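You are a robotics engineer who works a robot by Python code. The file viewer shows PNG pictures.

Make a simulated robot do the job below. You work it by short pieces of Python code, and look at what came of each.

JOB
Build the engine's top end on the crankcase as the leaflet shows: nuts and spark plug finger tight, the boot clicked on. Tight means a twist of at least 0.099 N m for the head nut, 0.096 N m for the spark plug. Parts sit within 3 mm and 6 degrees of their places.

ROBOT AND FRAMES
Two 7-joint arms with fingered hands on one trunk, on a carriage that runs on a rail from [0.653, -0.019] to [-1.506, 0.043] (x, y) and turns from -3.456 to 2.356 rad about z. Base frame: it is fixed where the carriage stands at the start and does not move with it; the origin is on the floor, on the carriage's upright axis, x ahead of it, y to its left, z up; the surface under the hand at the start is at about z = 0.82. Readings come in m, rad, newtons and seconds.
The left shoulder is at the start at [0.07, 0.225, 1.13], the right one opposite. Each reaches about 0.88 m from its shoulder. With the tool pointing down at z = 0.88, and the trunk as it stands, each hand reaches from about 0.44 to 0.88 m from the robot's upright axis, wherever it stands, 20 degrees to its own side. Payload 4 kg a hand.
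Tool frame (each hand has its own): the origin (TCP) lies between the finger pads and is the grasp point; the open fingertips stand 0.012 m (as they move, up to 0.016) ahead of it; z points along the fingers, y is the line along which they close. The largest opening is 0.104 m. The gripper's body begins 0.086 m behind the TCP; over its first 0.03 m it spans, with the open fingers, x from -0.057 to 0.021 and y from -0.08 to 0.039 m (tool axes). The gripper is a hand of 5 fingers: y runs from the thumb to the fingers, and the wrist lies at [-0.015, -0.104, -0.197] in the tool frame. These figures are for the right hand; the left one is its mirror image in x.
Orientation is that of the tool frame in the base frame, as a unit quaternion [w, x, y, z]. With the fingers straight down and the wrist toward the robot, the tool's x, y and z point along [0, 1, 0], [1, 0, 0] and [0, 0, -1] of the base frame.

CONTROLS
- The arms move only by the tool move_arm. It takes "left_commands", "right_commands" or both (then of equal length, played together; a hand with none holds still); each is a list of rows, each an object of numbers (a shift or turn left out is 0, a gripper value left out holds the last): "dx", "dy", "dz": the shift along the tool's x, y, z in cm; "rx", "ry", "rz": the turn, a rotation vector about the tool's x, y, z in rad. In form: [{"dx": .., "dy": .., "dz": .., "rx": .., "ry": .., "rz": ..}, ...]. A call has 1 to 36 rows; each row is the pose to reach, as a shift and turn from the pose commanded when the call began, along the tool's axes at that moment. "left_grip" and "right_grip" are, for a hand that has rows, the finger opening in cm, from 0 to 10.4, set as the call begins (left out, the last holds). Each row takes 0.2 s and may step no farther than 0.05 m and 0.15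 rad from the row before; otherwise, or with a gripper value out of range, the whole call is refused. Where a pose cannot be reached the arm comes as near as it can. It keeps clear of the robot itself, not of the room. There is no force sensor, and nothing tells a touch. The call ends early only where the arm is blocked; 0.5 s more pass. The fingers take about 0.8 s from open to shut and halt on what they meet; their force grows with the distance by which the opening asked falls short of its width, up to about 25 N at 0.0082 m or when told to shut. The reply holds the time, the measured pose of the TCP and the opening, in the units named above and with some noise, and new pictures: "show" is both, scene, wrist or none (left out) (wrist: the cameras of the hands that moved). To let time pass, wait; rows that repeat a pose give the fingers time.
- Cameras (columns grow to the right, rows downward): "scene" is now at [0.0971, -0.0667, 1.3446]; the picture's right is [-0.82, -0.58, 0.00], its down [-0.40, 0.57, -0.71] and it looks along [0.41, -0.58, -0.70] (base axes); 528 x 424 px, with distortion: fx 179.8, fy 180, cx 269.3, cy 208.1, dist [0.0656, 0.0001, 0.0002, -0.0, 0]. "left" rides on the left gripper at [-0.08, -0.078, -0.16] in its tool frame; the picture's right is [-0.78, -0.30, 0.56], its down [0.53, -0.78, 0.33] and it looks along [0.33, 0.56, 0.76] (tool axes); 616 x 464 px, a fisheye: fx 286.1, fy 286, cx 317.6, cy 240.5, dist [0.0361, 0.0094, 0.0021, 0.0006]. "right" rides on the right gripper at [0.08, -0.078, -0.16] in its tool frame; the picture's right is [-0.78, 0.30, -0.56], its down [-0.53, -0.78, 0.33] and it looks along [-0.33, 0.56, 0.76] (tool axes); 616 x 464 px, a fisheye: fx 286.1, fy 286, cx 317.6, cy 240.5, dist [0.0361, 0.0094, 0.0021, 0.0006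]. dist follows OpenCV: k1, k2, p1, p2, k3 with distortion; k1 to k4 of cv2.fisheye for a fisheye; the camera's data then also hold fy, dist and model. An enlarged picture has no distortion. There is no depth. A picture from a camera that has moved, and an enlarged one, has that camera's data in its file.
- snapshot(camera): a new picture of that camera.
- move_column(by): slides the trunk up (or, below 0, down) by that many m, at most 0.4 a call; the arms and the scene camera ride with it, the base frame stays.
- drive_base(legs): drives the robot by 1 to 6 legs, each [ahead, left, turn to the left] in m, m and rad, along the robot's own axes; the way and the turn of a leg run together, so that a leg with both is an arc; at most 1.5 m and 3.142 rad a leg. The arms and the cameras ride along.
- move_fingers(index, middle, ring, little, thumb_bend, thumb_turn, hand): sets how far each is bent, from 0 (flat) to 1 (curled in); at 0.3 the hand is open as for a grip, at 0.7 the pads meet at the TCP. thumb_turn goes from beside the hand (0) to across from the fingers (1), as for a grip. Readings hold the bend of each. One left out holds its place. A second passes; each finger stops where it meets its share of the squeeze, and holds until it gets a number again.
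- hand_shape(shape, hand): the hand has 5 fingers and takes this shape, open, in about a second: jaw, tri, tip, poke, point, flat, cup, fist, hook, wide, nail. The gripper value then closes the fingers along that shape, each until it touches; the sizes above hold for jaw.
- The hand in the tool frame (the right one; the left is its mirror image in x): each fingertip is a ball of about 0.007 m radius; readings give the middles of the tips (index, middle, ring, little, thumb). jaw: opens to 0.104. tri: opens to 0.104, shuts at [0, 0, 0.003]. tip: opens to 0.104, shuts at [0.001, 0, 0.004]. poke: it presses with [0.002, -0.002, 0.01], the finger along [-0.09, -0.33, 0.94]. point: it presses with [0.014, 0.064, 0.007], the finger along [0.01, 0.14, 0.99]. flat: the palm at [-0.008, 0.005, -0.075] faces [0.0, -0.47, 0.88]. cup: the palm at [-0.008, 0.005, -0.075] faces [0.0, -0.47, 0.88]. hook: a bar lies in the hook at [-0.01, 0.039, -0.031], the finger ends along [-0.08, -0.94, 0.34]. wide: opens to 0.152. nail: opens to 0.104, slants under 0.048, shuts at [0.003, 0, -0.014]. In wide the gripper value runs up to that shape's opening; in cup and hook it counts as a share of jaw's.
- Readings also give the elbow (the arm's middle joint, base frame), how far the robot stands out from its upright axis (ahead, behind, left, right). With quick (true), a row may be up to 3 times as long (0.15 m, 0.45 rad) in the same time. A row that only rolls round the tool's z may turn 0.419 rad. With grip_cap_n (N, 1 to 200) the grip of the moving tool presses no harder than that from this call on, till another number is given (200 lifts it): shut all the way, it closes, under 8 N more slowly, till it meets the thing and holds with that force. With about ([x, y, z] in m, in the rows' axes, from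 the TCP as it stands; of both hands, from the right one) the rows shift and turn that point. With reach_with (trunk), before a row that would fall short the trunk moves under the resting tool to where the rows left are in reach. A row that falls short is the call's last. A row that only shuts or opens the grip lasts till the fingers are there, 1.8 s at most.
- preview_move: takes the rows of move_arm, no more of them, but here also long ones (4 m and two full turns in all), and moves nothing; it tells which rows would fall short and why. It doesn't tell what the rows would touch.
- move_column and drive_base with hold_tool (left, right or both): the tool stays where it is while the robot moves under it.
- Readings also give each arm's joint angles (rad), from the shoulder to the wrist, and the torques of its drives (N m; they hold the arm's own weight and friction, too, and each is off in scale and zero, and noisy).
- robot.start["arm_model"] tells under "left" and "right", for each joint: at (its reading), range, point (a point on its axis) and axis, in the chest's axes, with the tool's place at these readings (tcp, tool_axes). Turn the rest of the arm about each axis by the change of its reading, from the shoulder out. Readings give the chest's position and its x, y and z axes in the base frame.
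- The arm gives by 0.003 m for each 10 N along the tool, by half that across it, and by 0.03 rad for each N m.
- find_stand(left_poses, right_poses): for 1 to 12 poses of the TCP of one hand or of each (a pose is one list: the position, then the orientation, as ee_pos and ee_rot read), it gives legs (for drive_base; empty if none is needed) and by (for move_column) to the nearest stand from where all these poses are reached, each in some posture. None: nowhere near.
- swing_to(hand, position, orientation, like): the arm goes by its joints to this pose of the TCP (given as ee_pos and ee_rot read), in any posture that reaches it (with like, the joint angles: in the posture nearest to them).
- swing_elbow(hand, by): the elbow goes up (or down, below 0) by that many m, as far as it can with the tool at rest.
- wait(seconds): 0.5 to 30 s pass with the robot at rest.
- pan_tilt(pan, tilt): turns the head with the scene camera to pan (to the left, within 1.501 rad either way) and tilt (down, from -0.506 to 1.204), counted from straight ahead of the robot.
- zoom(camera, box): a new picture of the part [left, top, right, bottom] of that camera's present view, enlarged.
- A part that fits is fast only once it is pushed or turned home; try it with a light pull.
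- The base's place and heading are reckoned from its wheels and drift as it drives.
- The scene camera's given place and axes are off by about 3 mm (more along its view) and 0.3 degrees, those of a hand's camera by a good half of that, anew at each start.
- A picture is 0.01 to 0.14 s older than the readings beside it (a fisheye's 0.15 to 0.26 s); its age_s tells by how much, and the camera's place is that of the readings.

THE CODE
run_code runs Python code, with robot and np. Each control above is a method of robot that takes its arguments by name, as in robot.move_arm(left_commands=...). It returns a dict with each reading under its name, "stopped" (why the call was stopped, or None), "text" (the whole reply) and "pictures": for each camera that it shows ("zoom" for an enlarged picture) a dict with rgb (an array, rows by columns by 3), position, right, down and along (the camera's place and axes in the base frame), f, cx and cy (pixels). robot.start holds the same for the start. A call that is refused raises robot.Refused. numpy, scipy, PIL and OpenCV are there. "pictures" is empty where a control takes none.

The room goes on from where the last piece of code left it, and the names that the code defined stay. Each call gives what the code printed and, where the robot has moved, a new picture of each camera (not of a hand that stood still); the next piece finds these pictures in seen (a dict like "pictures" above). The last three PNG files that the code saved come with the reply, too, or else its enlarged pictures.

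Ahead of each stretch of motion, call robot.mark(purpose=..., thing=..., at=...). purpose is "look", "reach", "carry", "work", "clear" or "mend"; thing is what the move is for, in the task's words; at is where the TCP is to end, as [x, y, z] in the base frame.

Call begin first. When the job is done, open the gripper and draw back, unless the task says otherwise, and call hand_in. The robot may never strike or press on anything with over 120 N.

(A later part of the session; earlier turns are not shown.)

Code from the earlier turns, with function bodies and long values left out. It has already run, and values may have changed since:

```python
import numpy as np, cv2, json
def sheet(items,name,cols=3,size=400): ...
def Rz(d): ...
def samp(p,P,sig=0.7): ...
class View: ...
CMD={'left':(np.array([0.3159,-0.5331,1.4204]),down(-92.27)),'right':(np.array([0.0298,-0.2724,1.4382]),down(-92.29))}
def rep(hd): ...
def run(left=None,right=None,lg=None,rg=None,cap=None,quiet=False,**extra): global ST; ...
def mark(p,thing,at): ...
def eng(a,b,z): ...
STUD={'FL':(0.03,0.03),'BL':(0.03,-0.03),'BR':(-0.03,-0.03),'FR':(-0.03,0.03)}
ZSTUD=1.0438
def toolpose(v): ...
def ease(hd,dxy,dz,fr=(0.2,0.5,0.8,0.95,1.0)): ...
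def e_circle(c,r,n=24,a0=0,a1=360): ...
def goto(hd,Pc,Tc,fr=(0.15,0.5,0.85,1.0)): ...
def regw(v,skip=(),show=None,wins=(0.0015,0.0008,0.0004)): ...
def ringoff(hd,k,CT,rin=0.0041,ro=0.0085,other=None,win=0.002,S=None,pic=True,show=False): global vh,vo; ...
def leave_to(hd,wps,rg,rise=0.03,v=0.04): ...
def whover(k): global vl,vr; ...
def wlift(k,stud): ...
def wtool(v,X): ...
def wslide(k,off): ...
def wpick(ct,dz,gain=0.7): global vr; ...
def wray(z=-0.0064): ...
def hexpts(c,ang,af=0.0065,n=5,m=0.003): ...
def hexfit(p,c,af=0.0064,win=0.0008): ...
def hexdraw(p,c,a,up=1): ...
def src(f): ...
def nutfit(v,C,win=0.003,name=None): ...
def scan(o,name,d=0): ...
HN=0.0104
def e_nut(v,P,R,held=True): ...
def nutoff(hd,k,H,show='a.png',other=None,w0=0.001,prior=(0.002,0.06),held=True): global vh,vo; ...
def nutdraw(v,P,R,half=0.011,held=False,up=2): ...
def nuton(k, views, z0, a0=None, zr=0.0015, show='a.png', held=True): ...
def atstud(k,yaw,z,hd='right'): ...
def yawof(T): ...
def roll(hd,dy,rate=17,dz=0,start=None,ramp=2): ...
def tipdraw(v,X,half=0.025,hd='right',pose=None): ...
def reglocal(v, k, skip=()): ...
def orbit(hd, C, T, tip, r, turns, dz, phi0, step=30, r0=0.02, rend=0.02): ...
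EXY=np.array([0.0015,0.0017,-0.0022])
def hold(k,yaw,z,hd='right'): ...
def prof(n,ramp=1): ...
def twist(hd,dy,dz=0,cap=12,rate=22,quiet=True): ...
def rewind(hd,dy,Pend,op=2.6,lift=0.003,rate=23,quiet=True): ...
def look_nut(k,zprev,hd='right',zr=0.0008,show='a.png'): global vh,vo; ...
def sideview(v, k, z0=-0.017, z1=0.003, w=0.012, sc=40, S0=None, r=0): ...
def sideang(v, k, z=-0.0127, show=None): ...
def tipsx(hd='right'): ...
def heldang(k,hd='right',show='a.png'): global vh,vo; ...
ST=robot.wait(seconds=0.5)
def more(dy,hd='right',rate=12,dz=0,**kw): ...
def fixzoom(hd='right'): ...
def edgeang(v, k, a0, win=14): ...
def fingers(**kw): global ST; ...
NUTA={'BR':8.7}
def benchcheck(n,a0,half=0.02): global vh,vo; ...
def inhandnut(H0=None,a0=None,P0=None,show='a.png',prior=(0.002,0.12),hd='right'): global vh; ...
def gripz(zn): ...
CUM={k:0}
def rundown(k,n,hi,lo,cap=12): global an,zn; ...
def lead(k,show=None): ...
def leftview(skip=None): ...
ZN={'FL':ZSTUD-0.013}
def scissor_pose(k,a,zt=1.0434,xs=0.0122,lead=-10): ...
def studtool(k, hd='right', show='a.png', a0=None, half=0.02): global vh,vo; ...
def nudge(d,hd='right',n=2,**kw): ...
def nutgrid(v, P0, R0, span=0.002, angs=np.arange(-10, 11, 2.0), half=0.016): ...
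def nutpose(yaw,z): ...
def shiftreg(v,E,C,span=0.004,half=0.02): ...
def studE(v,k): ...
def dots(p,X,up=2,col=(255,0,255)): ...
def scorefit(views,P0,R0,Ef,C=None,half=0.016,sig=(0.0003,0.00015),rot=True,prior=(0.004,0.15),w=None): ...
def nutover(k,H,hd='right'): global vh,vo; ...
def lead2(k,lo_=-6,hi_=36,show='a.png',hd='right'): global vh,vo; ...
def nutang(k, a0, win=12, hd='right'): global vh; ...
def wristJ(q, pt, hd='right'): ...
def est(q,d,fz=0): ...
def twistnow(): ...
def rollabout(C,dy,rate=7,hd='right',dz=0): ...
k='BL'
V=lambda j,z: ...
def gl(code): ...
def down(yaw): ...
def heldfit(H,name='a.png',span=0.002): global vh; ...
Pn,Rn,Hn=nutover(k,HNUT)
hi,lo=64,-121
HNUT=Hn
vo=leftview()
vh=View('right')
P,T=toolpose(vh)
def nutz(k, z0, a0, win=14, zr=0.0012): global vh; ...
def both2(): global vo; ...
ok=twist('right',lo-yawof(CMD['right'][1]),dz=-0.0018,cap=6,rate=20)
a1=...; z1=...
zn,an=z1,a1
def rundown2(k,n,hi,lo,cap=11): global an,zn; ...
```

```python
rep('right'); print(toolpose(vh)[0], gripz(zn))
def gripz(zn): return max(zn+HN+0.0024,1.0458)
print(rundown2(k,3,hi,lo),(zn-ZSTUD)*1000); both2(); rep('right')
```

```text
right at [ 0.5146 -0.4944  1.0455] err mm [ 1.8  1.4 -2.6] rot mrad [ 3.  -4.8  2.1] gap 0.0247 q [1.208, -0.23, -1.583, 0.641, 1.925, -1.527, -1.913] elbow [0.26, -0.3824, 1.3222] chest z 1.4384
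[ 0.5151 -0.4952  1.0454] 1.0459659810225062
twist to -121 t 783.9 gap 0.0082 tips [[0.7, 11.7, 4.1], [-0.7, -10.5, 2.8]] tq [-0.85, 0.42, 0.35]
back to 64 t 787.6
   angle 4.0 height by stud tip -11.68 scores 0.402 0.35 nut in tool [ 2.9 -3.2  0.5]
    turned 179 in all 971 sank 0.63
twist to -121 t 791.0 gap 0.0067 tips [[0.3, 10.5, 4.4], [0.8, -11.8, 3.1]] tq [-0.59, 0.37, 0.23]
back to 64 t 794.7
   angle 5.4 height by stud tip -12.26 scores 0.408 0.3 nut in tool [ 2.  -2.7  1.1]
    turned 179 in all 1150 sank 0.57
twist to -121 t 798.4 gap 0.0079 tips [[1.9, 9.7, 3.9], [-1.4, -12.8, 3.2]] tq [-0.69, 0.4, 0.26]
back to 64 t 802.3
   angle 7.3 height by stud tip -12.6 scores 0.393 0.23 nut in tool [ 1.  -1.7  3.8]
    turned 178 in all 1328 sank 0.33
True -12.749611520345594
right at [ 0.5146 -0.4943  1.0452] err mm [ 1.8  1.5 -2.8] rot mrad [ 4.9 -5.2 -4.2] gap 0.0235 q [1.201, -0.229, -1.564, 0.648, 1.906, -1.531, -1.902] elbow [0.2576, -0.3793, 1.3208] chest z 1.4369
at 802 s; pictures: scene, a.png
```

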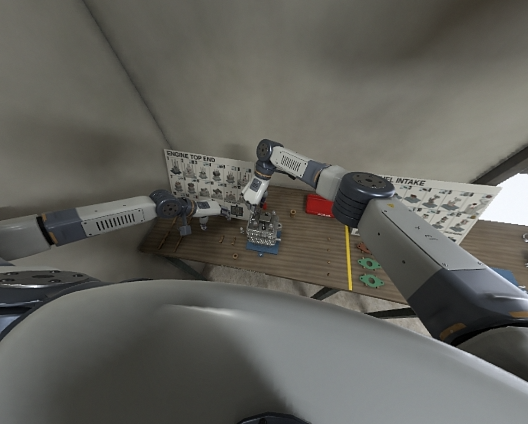

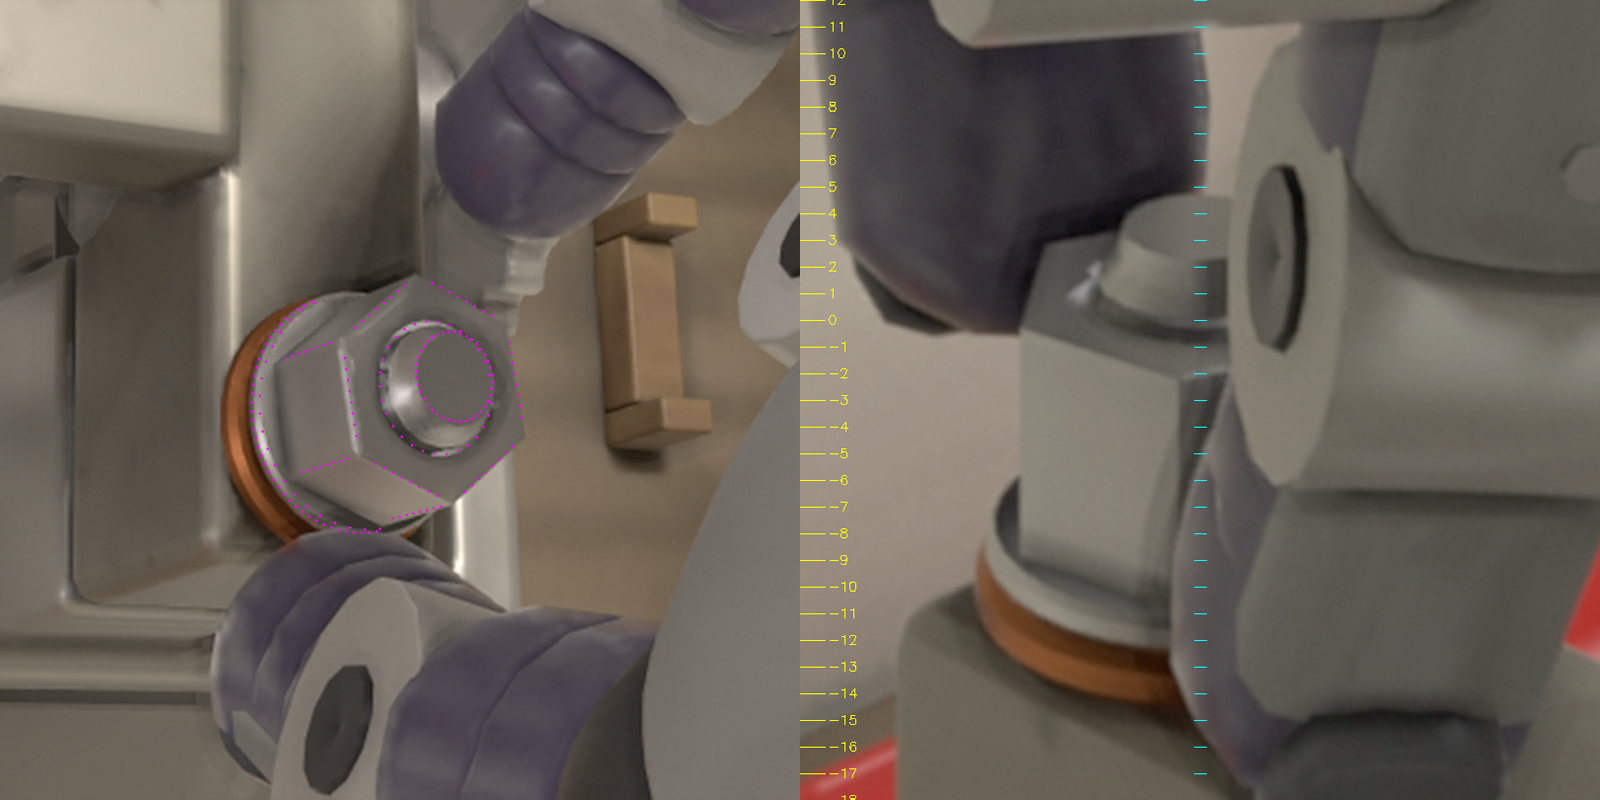

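```python
mark('work','head nut',CMD['right'][0]+EXY)
twist('right',-140,dz=-0.0004,cap=12); L=lead2(k); print(sideang(vo,k,-0.013))
```

```text
twist to -76 t 805.2 gap 0.0088 tips [[0.6, 9.2, 4.4], [-1.7, -12.8, 3.5]] tq [-0.47, 0.44, 0.13]
   lead 12.0 nut angle 56.0 score 0.298
(np.float64(56.5), np.float32(0.30610192))
at 805 s; pictures: scene, right, a.png
```

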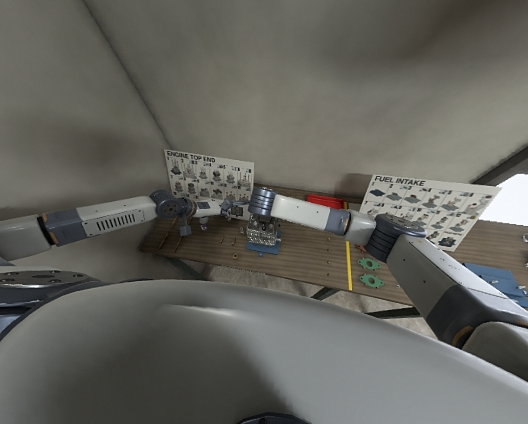

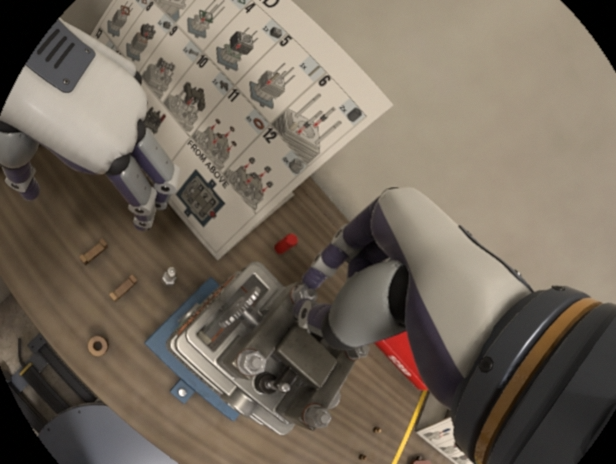

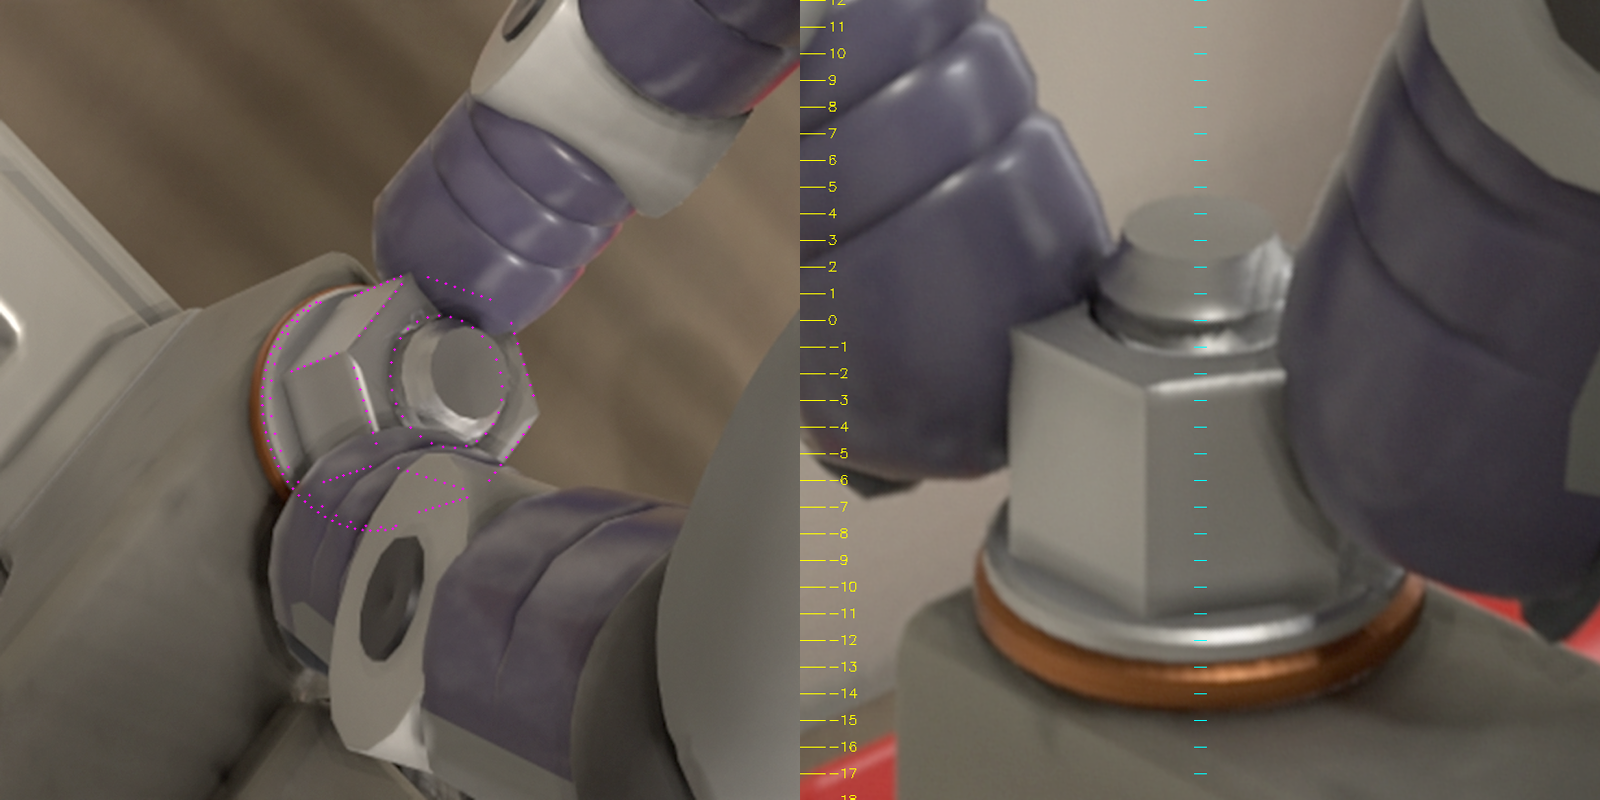

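```python
import inspect
print(k,CUM,NUTA,ZN)
print(CMD['right'][0], yawof(CMD['right'][1]))
```

```text
BL {'FL': np.float64(1476.3142123903415), 'FR': np.float64(1468.6627182654834), 'BL': np.float64(1327.7762357186798)} {'BR': 8.7, 'FL': 24.2, 'FR': np.float64(0.2883899303457014)} {'FL': np.float64(1.0311222765912156), 'FR': np.float64(1.0311222765912156), 'BL': np.float64(1.0359222765912155)}
[ 0.5128 -0.4958  1.0476] -75.99999999999999
at 805 s; pictures: none, as the robot has not moved
```

```python
mark('work','head nut',CMD['right'][0]+EXY)
more(-20); L=lead2(k)
```

```text
yaw -96.0 t 806.2 gap 0.0097 tips [[1.7, 9.5, 4.2], [-1.9, -13.3, 1.8]] hand off (tool) [ 1.1 -0.8  3.5] tq [-0.44, 0.6, 0.26] bend [0.68, 1.0, 1.0, 1.0, 0.65, 1.0]
   lead 21.0 nut angle 45.1 score 0.327
at 806 s; pictures: scene, right, a.png
```

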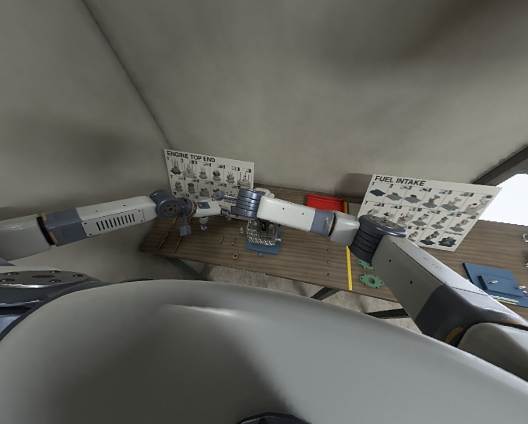

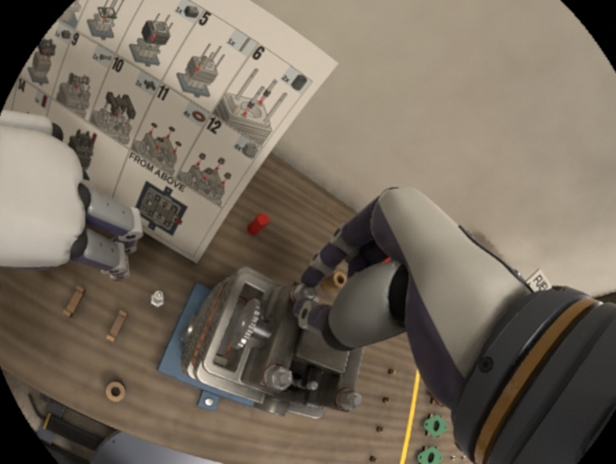

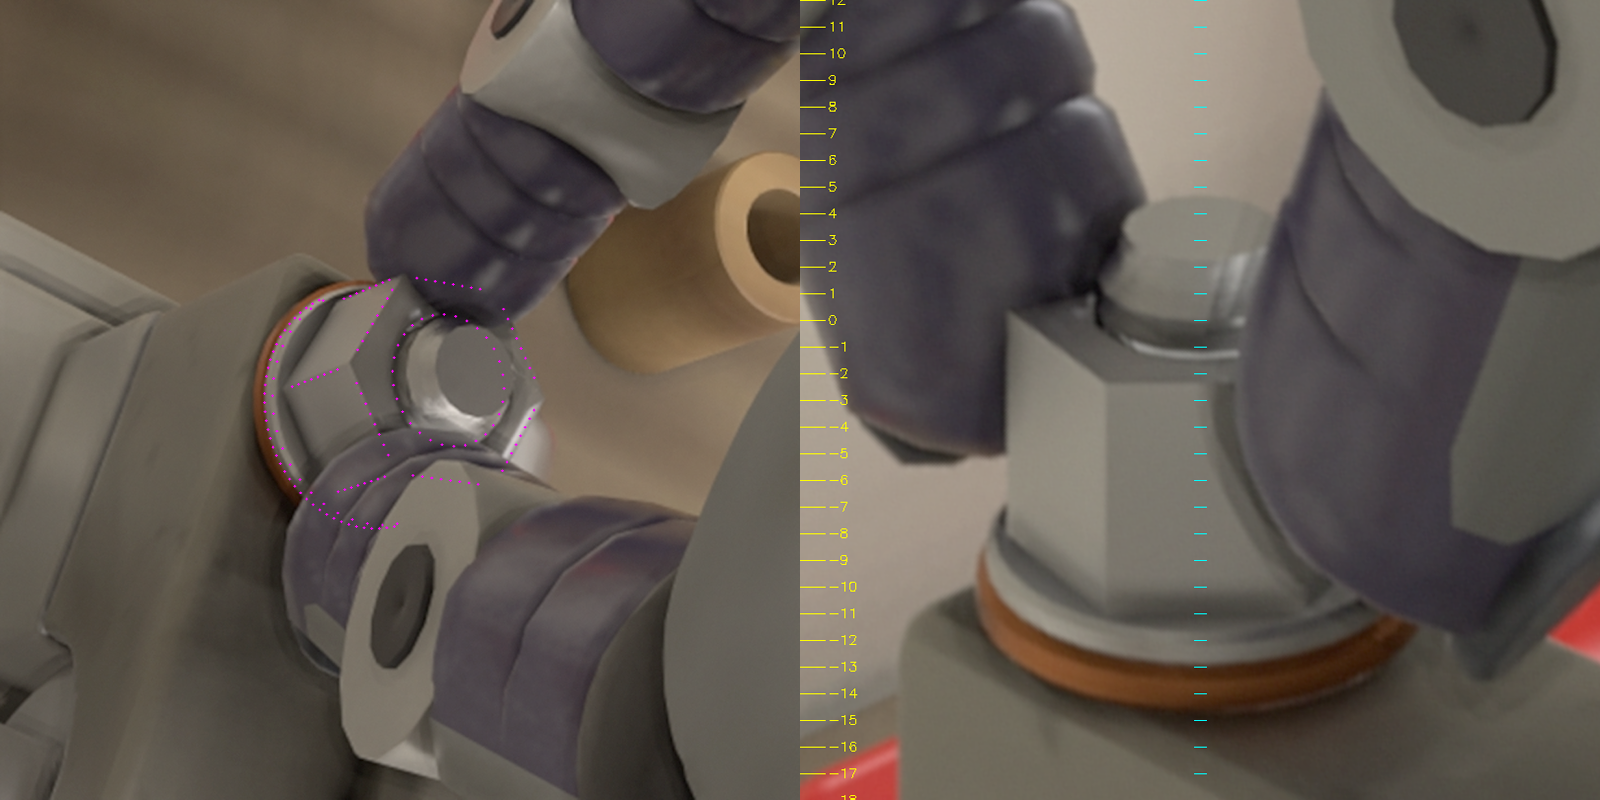

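```python
more(-14); L=lead2(k,lo_=9,hi_=51)
```

```text
yaw -110.0 t 807.1 gap 0.0095 tips [[1.7, 9.5, 4.2], [-0.5, -12.6, 2.7]] hand off (tool) [ 0.2 -0.7  2.3] tq [-0.64, 0.33, 0.34] bend [0.68, 1.0, 1.0, 1.0, 0.66, 1.0]
   lead 21.8 nut angle 31.9 score 0.335
at 807 s; pictures: scene, right, a.png
```

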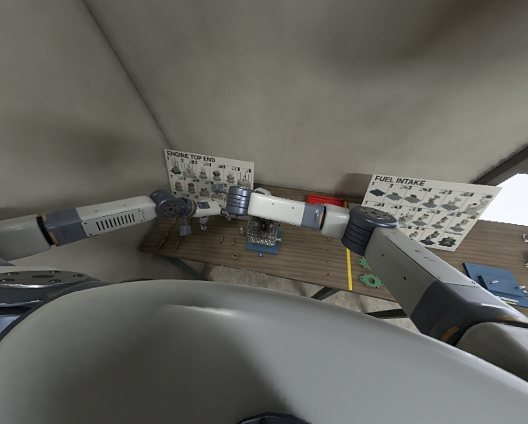

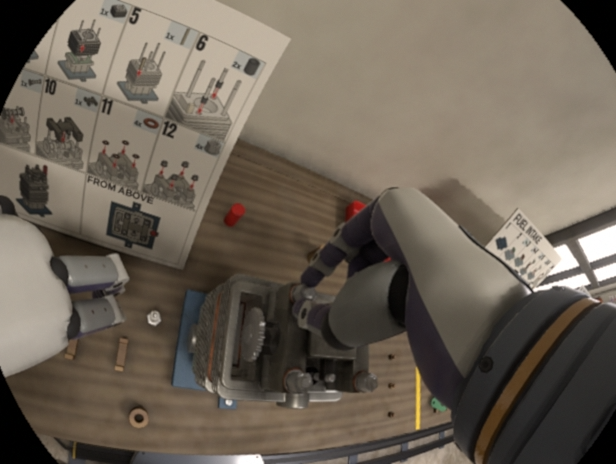

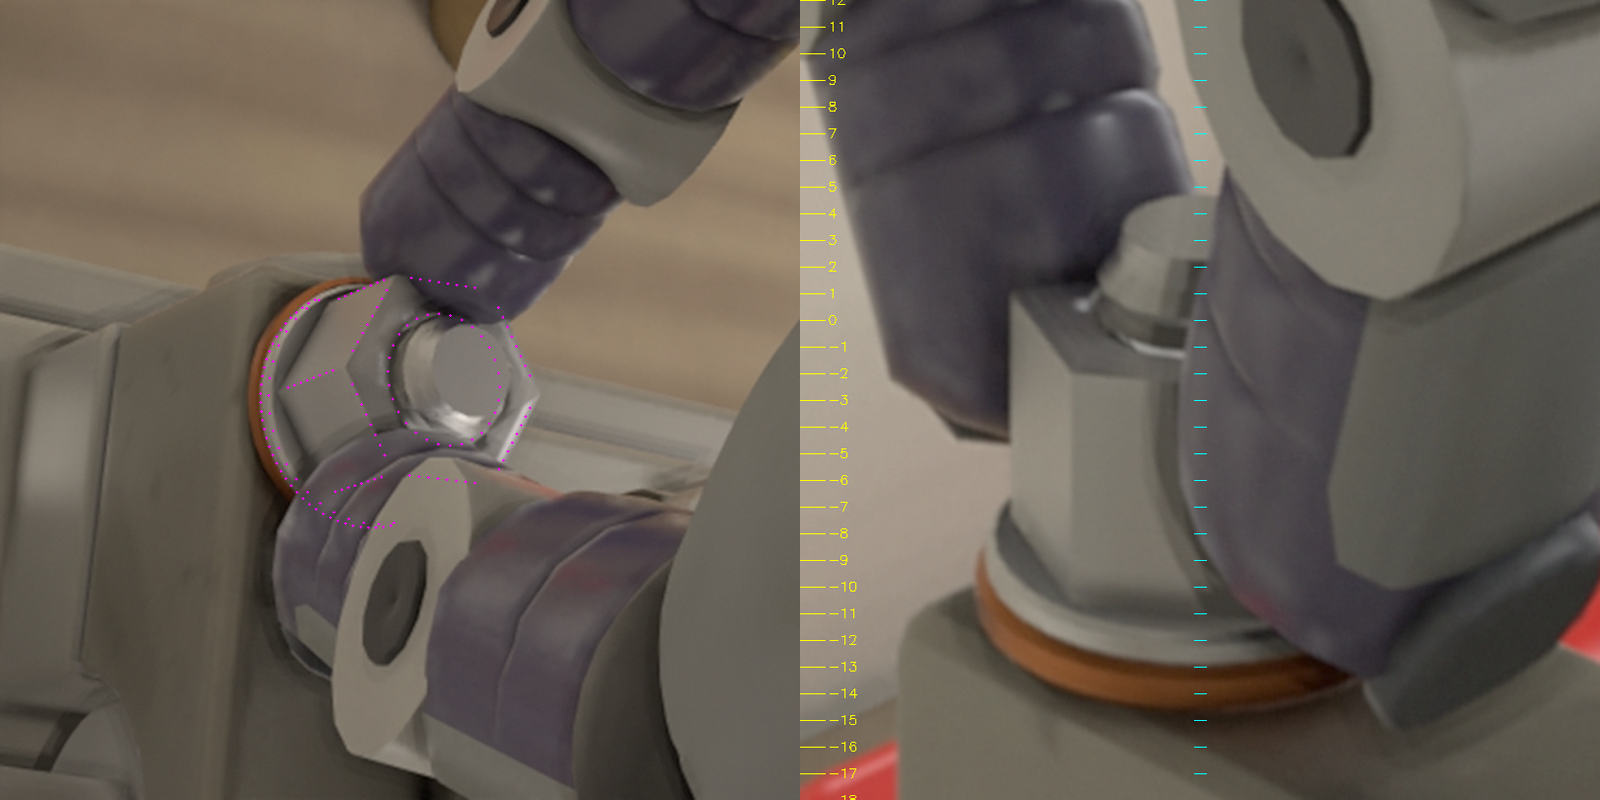

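```python
more(-11); L=lead2(k,lo_=9,hi_=51)
```

```text
yaw -121.0 t 807.8 gap 0.0103 tips [[1.7, 9.5, 4.2], [5.1, -11.6, 1.4]] hand off (tool) [ 2.6 -0.   2.5] tq [0.18, -0.73, -0.13] bend [0.68, 1.0, 1.0, 1.0, 0.66, 0.99]
   lead 25.5 nut angle 24.6 score 0.329
at 808 s; pictures: scene, right, a.png
```

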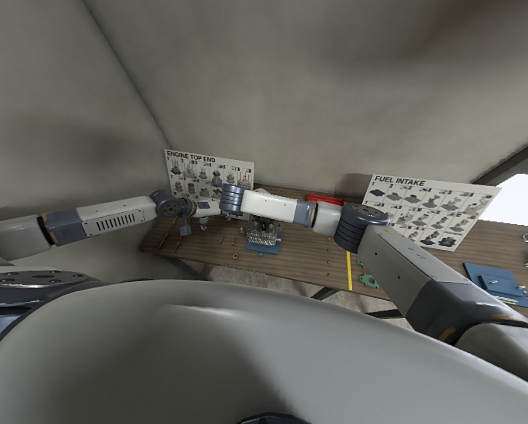

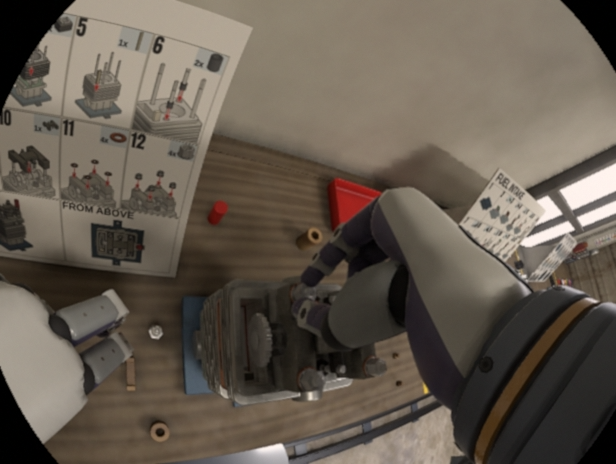

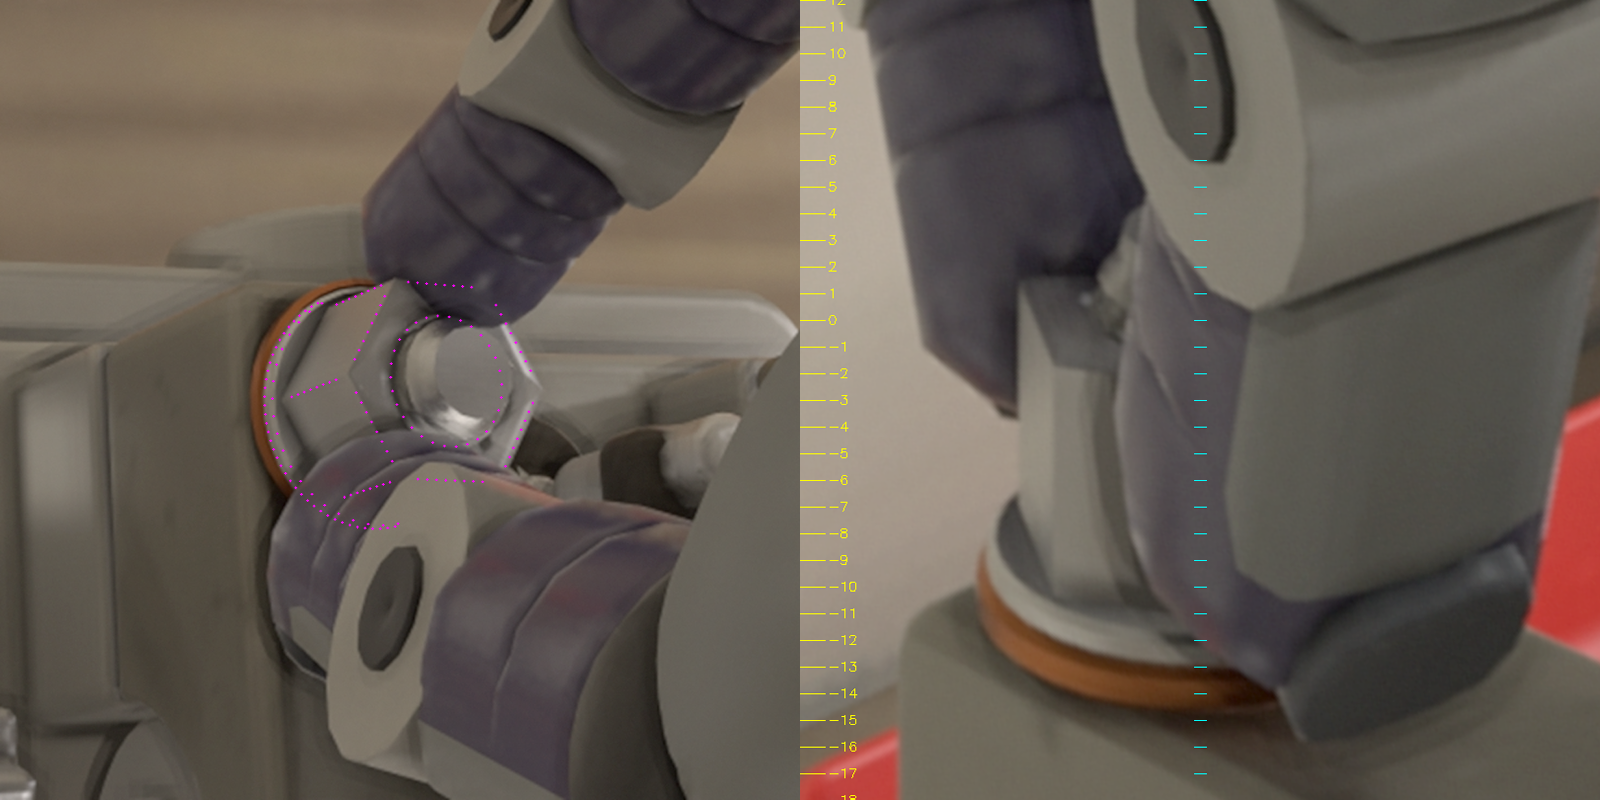

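```python
CUM['BL']=1490.
Pe=hold(k,25,1.0450)[0]
mark('work','head nut',Pe+EXY)
rewind('right',25-yawof(CMD['right'][1]),Pe,op=2.4,lift=0.0015)
z1,a1=nutz(k,1.0311,25,zr=0.0007)
c=studtool(k,a0=a1); print(tipsx())
```

```text
back to 25 t 811.2
   angle 26.6 height by stud tip -12.92 scores 0.376 0.22 nut in tool [ 1.1 -2.1  3.6]
   nut in tool [ 0.6 -2.   5.8] lead 1.5 index: along flat 1.2 out 21.1 | thumb: along flat 0.4 out 18.2 score 0.38
[[-0.1, 19.2, 4.6], [0.5, -20.2, 3.3]]
at 811 s; pictures: scene, right, a.png
```

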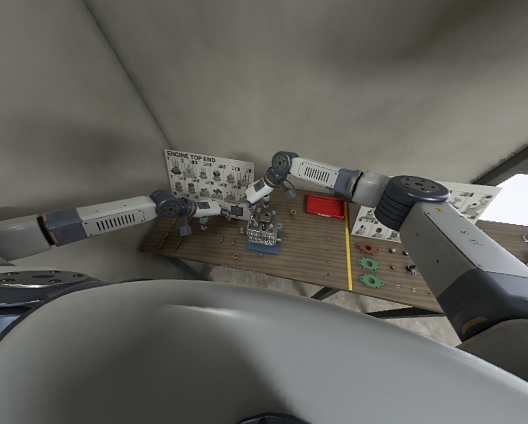

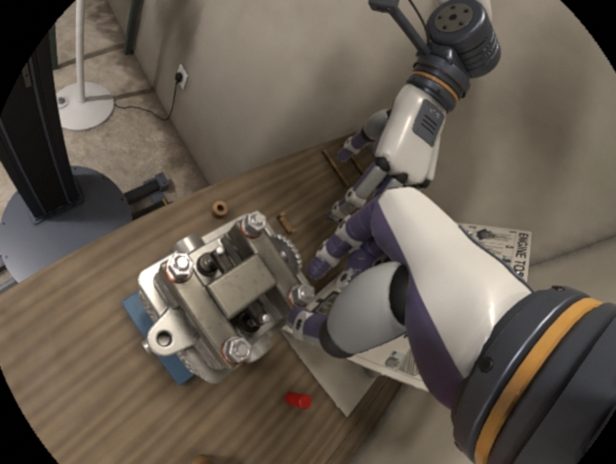

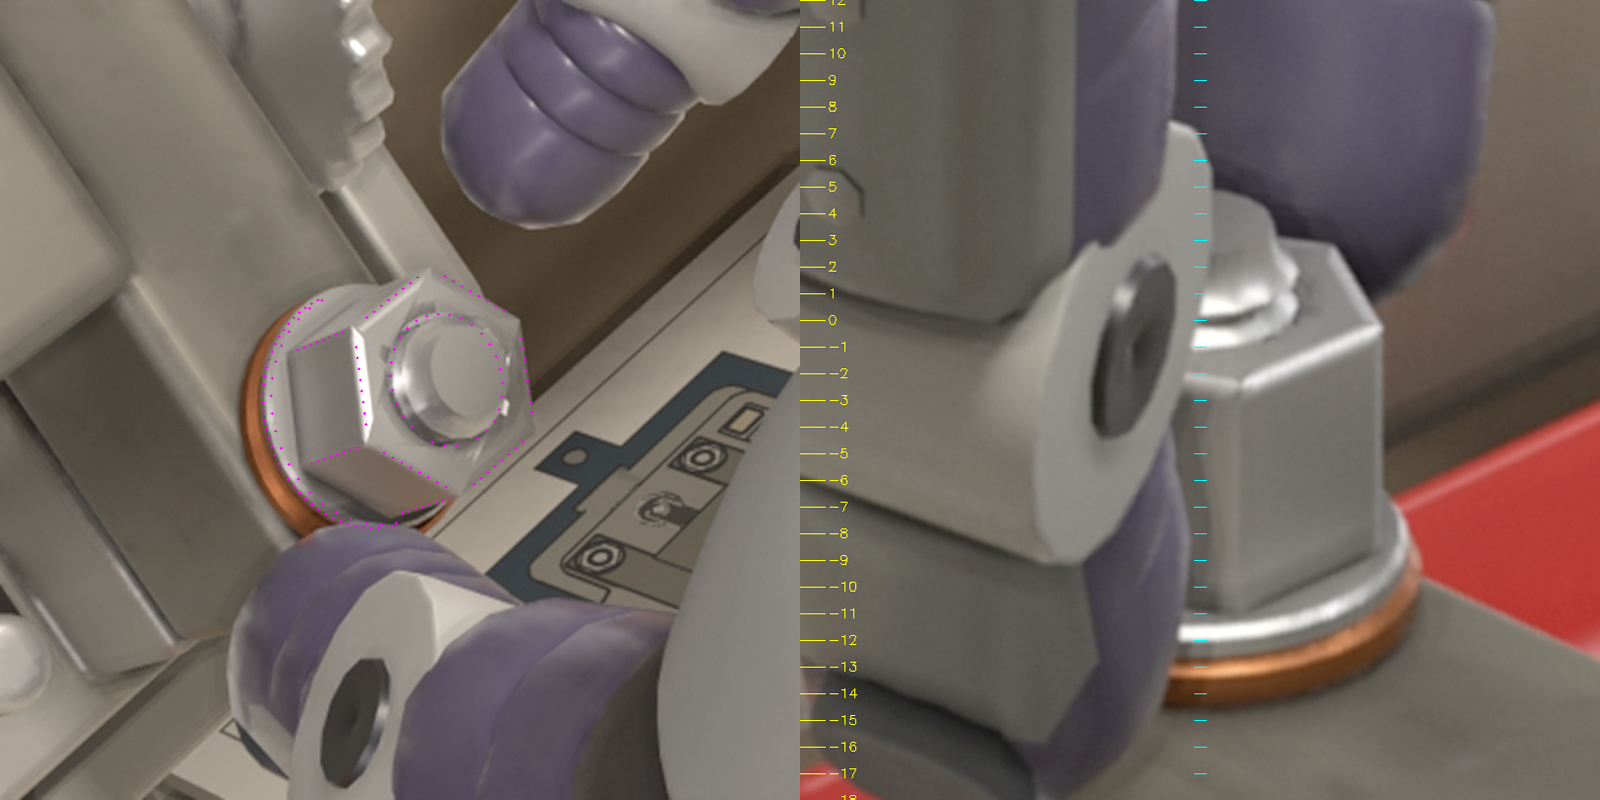

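```python
aN=26.0
fingers(index=0.61,thumb_bend=0.61,thumb_turn=0.942)
Ps,Ts=scissor_pose(k,aN,zt=1.0430,xs=0.0066,lead=5)
mark('work','head nut',Ps+EXY)
run(right=goto('right',Ps,Ts,fr=(.3,.75,1)),cap=22,quiet=True)
aN=nutang(k,aN)
c=studtool(k,a0=aN); print(tipsx())
```

```text
{'index': 0.61, 'thumb_bend': 0.61, 'thumb_turn': 0.942, 'hand': 'right'} t 812.7 None gap 0.0248 shape fingers tips [[5.7, 18.9, 4.2], [8.5, -21.0, 2.9]] hand off (tool) [0.1 2.  3.5] tq [0.52, 0.26, 0.04] bend [0.61, 0.93, 0.95, 0.96, 0.6, 0.97]
   nut angle 25.8 score 0.399
   nut in tool [ 5.4 -0.1  2.2] lead 4.8 index: along flat 1.2 out 19.0 | thumb: along flat 4.9 out 20.5 score 0.38
[[5.7, 18.9, 4.2], [8.5, -21.0, 2.9]]
at 814 s; pictures: scene, right, a.png
```

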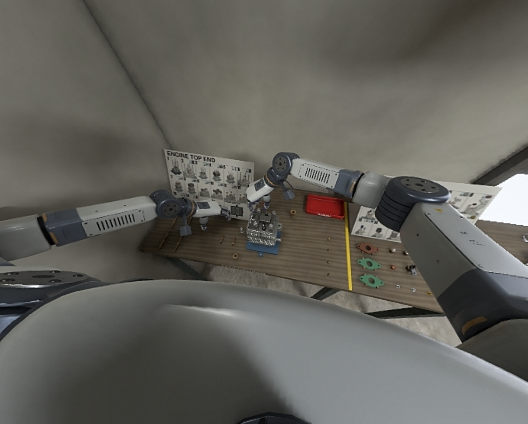

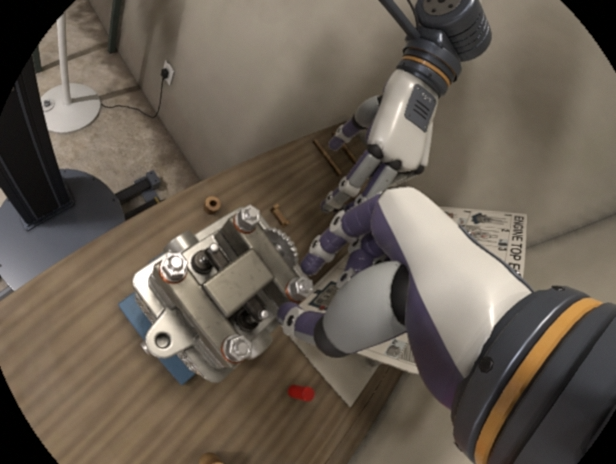

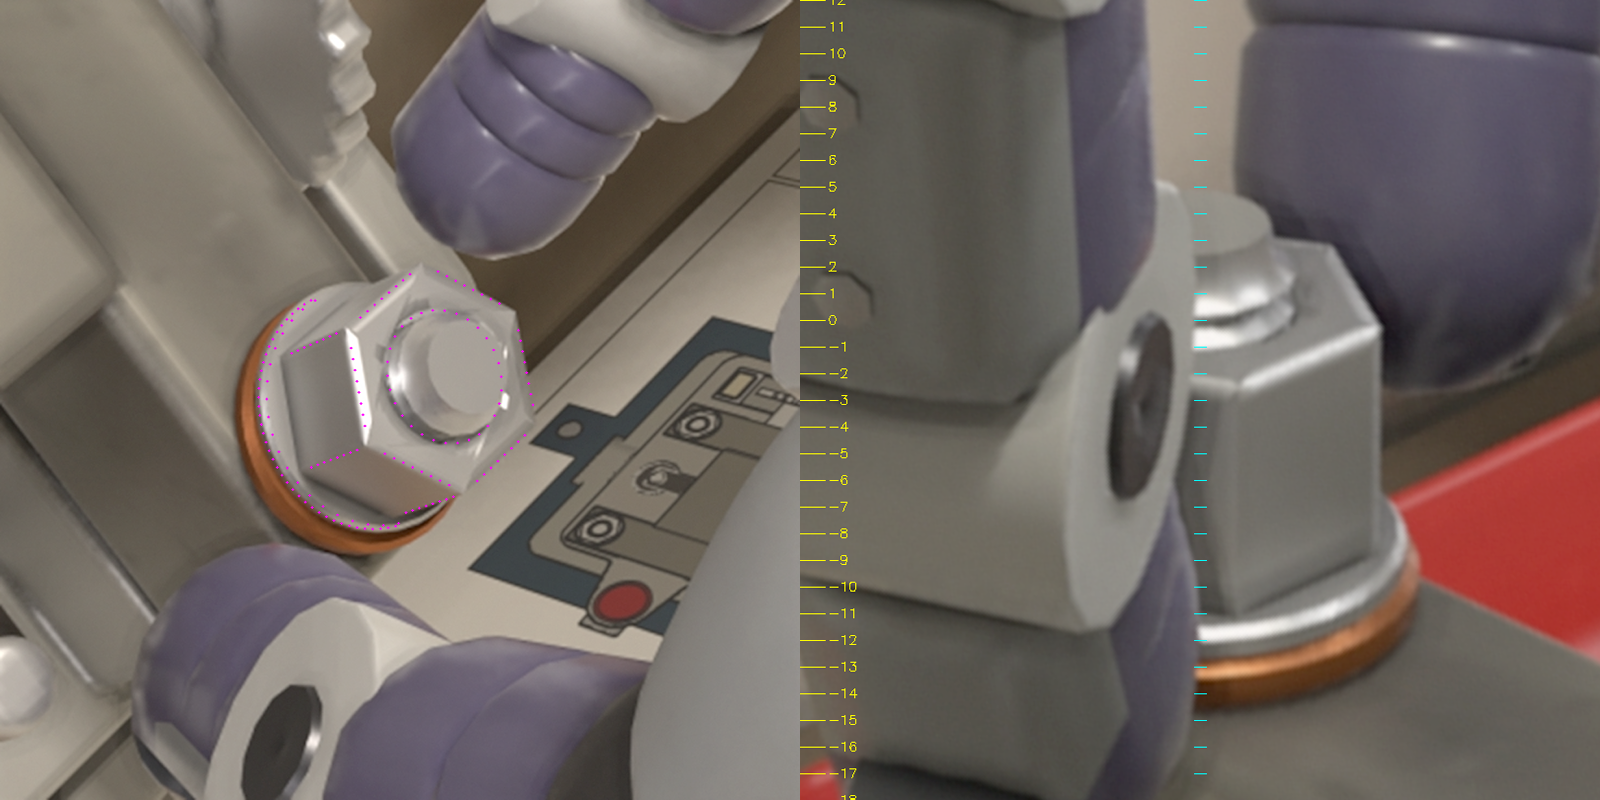

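```python
nudge([-1.5,0.3,0],n=2)
c=studtool(k,a0=aN); print(tipsx())
```

```text
nut in tool [6.2 0.6 3.6] lead 4.7 index: along flat 2.0 out 18.2 | thumb: along flat 4.1 out 21.3 score 0.36
[[5.7, 18.9, 4.2], [8.5, -21.0, 2.9]]
at 814 s; pictures: scene, a.png
```

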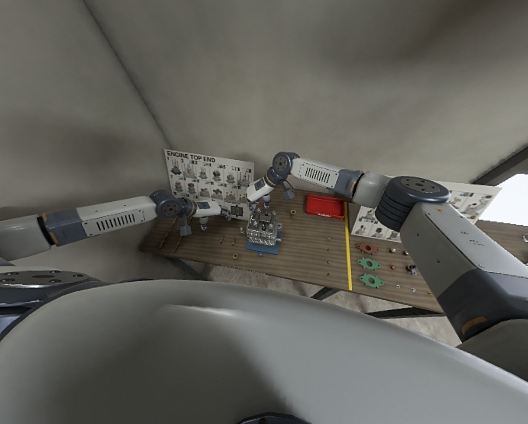

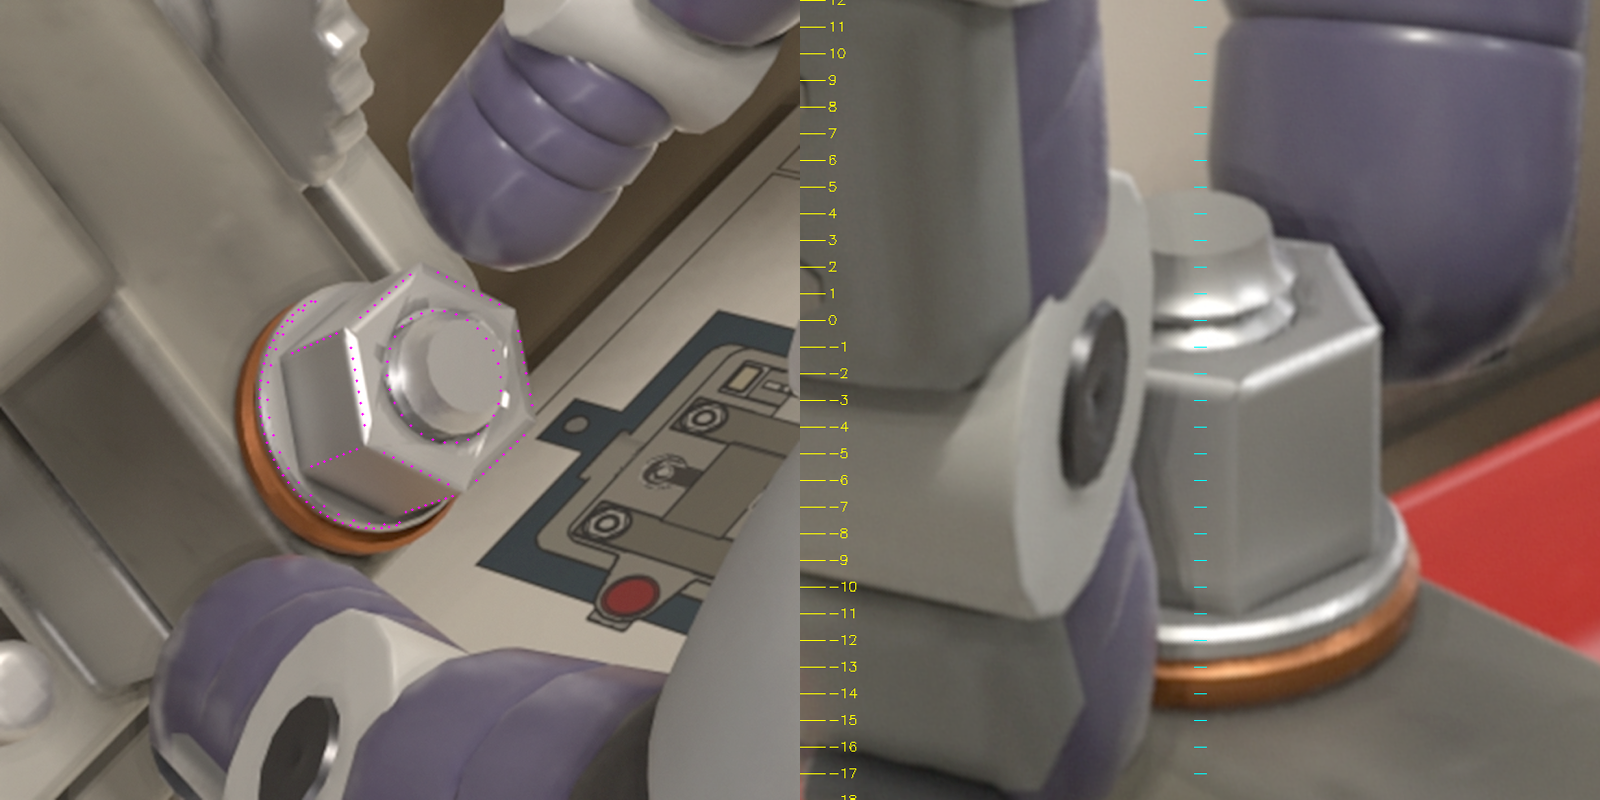

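```python
TQ0=np.array(ST['right_joint torques'][4:])
fingers(index=0.78,thumb_bend=0.78)
L=lead2(k,lo_=-24,hi_=12); twistnow()
```

```text
{'index': 0.78, 'thumb_bend': 0.78, 'hand': 'right'} t 815.4 None gap 0.0076 shape fingers tips [[7.8, 14.6, 3.3], [8.2, -7.8, 2.3]] hand off (tool) [-2.1 -2.5  2.3] tq [1.13, 0.27, 0.28] bend [0.66, 0.93, 0.95, 0.96, 0.68, 0.97]
   lead 7.5 nut angle 28.6 score 0.293
   by the wrist torques: Fx,Fy [-1.398 -2.689] tightening twist 0.139
at 815 s; pictures: scene, right, a.png
```

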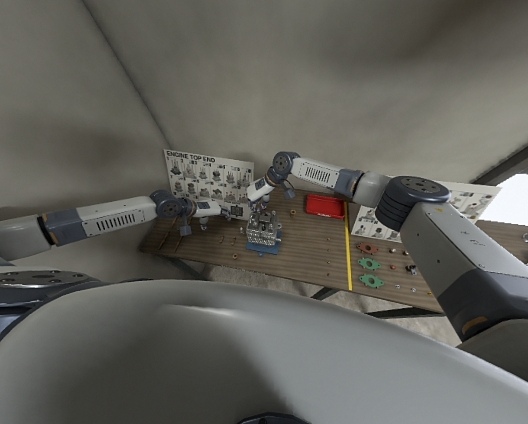

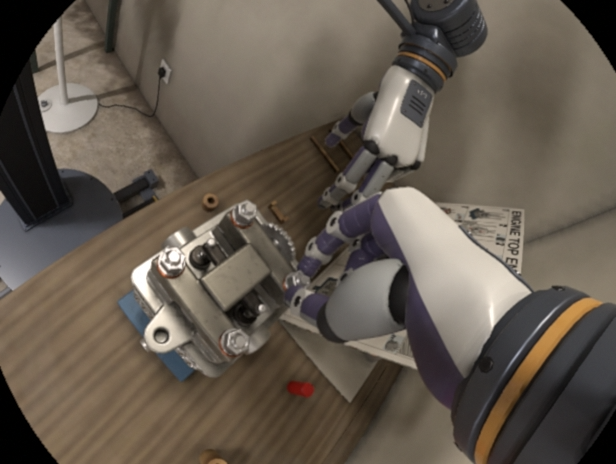

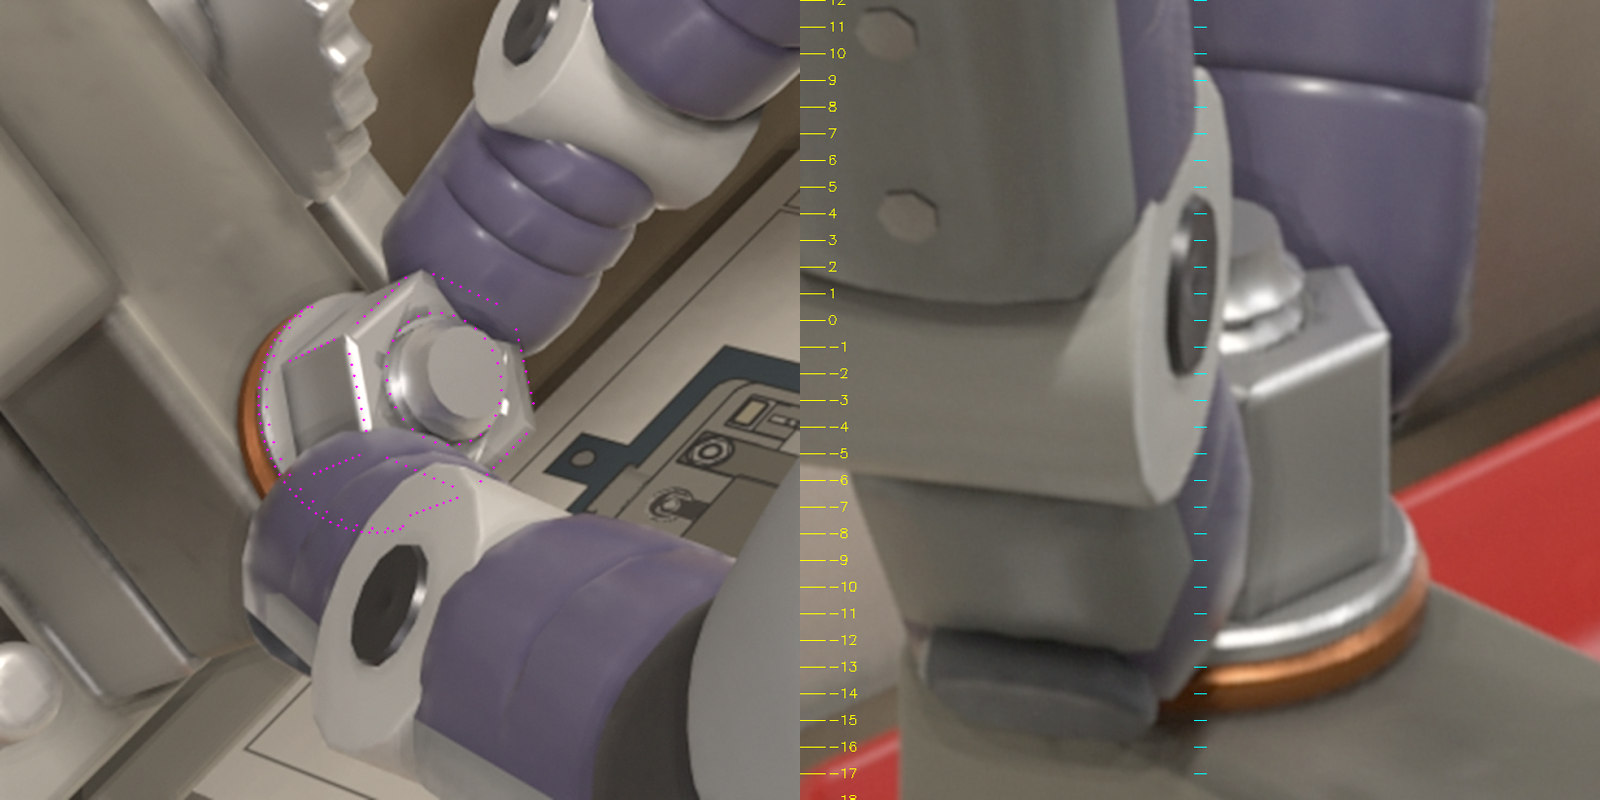

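```python
fingers(thumb_turn=0.90)
L=lead2(k,lo_=-24,hi_=12); twistnow()
```

```text
{'thumb_turn': 0.9, 'hand': 'right'} t 816.7 None gap 0.0002 shape fingers tips [[6.9, 7.0, -0.1], [19.4, 12.1, -7.8]] hand off (tool) [0.7 6.  2.1] tq [-0.06, -0.17, -0.09] bend [0.71, 0.93, 0.95, 0.96, 0.85, 0.95]
   lead 1.5 nut angle 22.6 score 0.387
   by the wrist torques: Fx,Fy [0.28  3.566] tightening twist -0.106
at 817 s; pictures: scene, right, a.png
```

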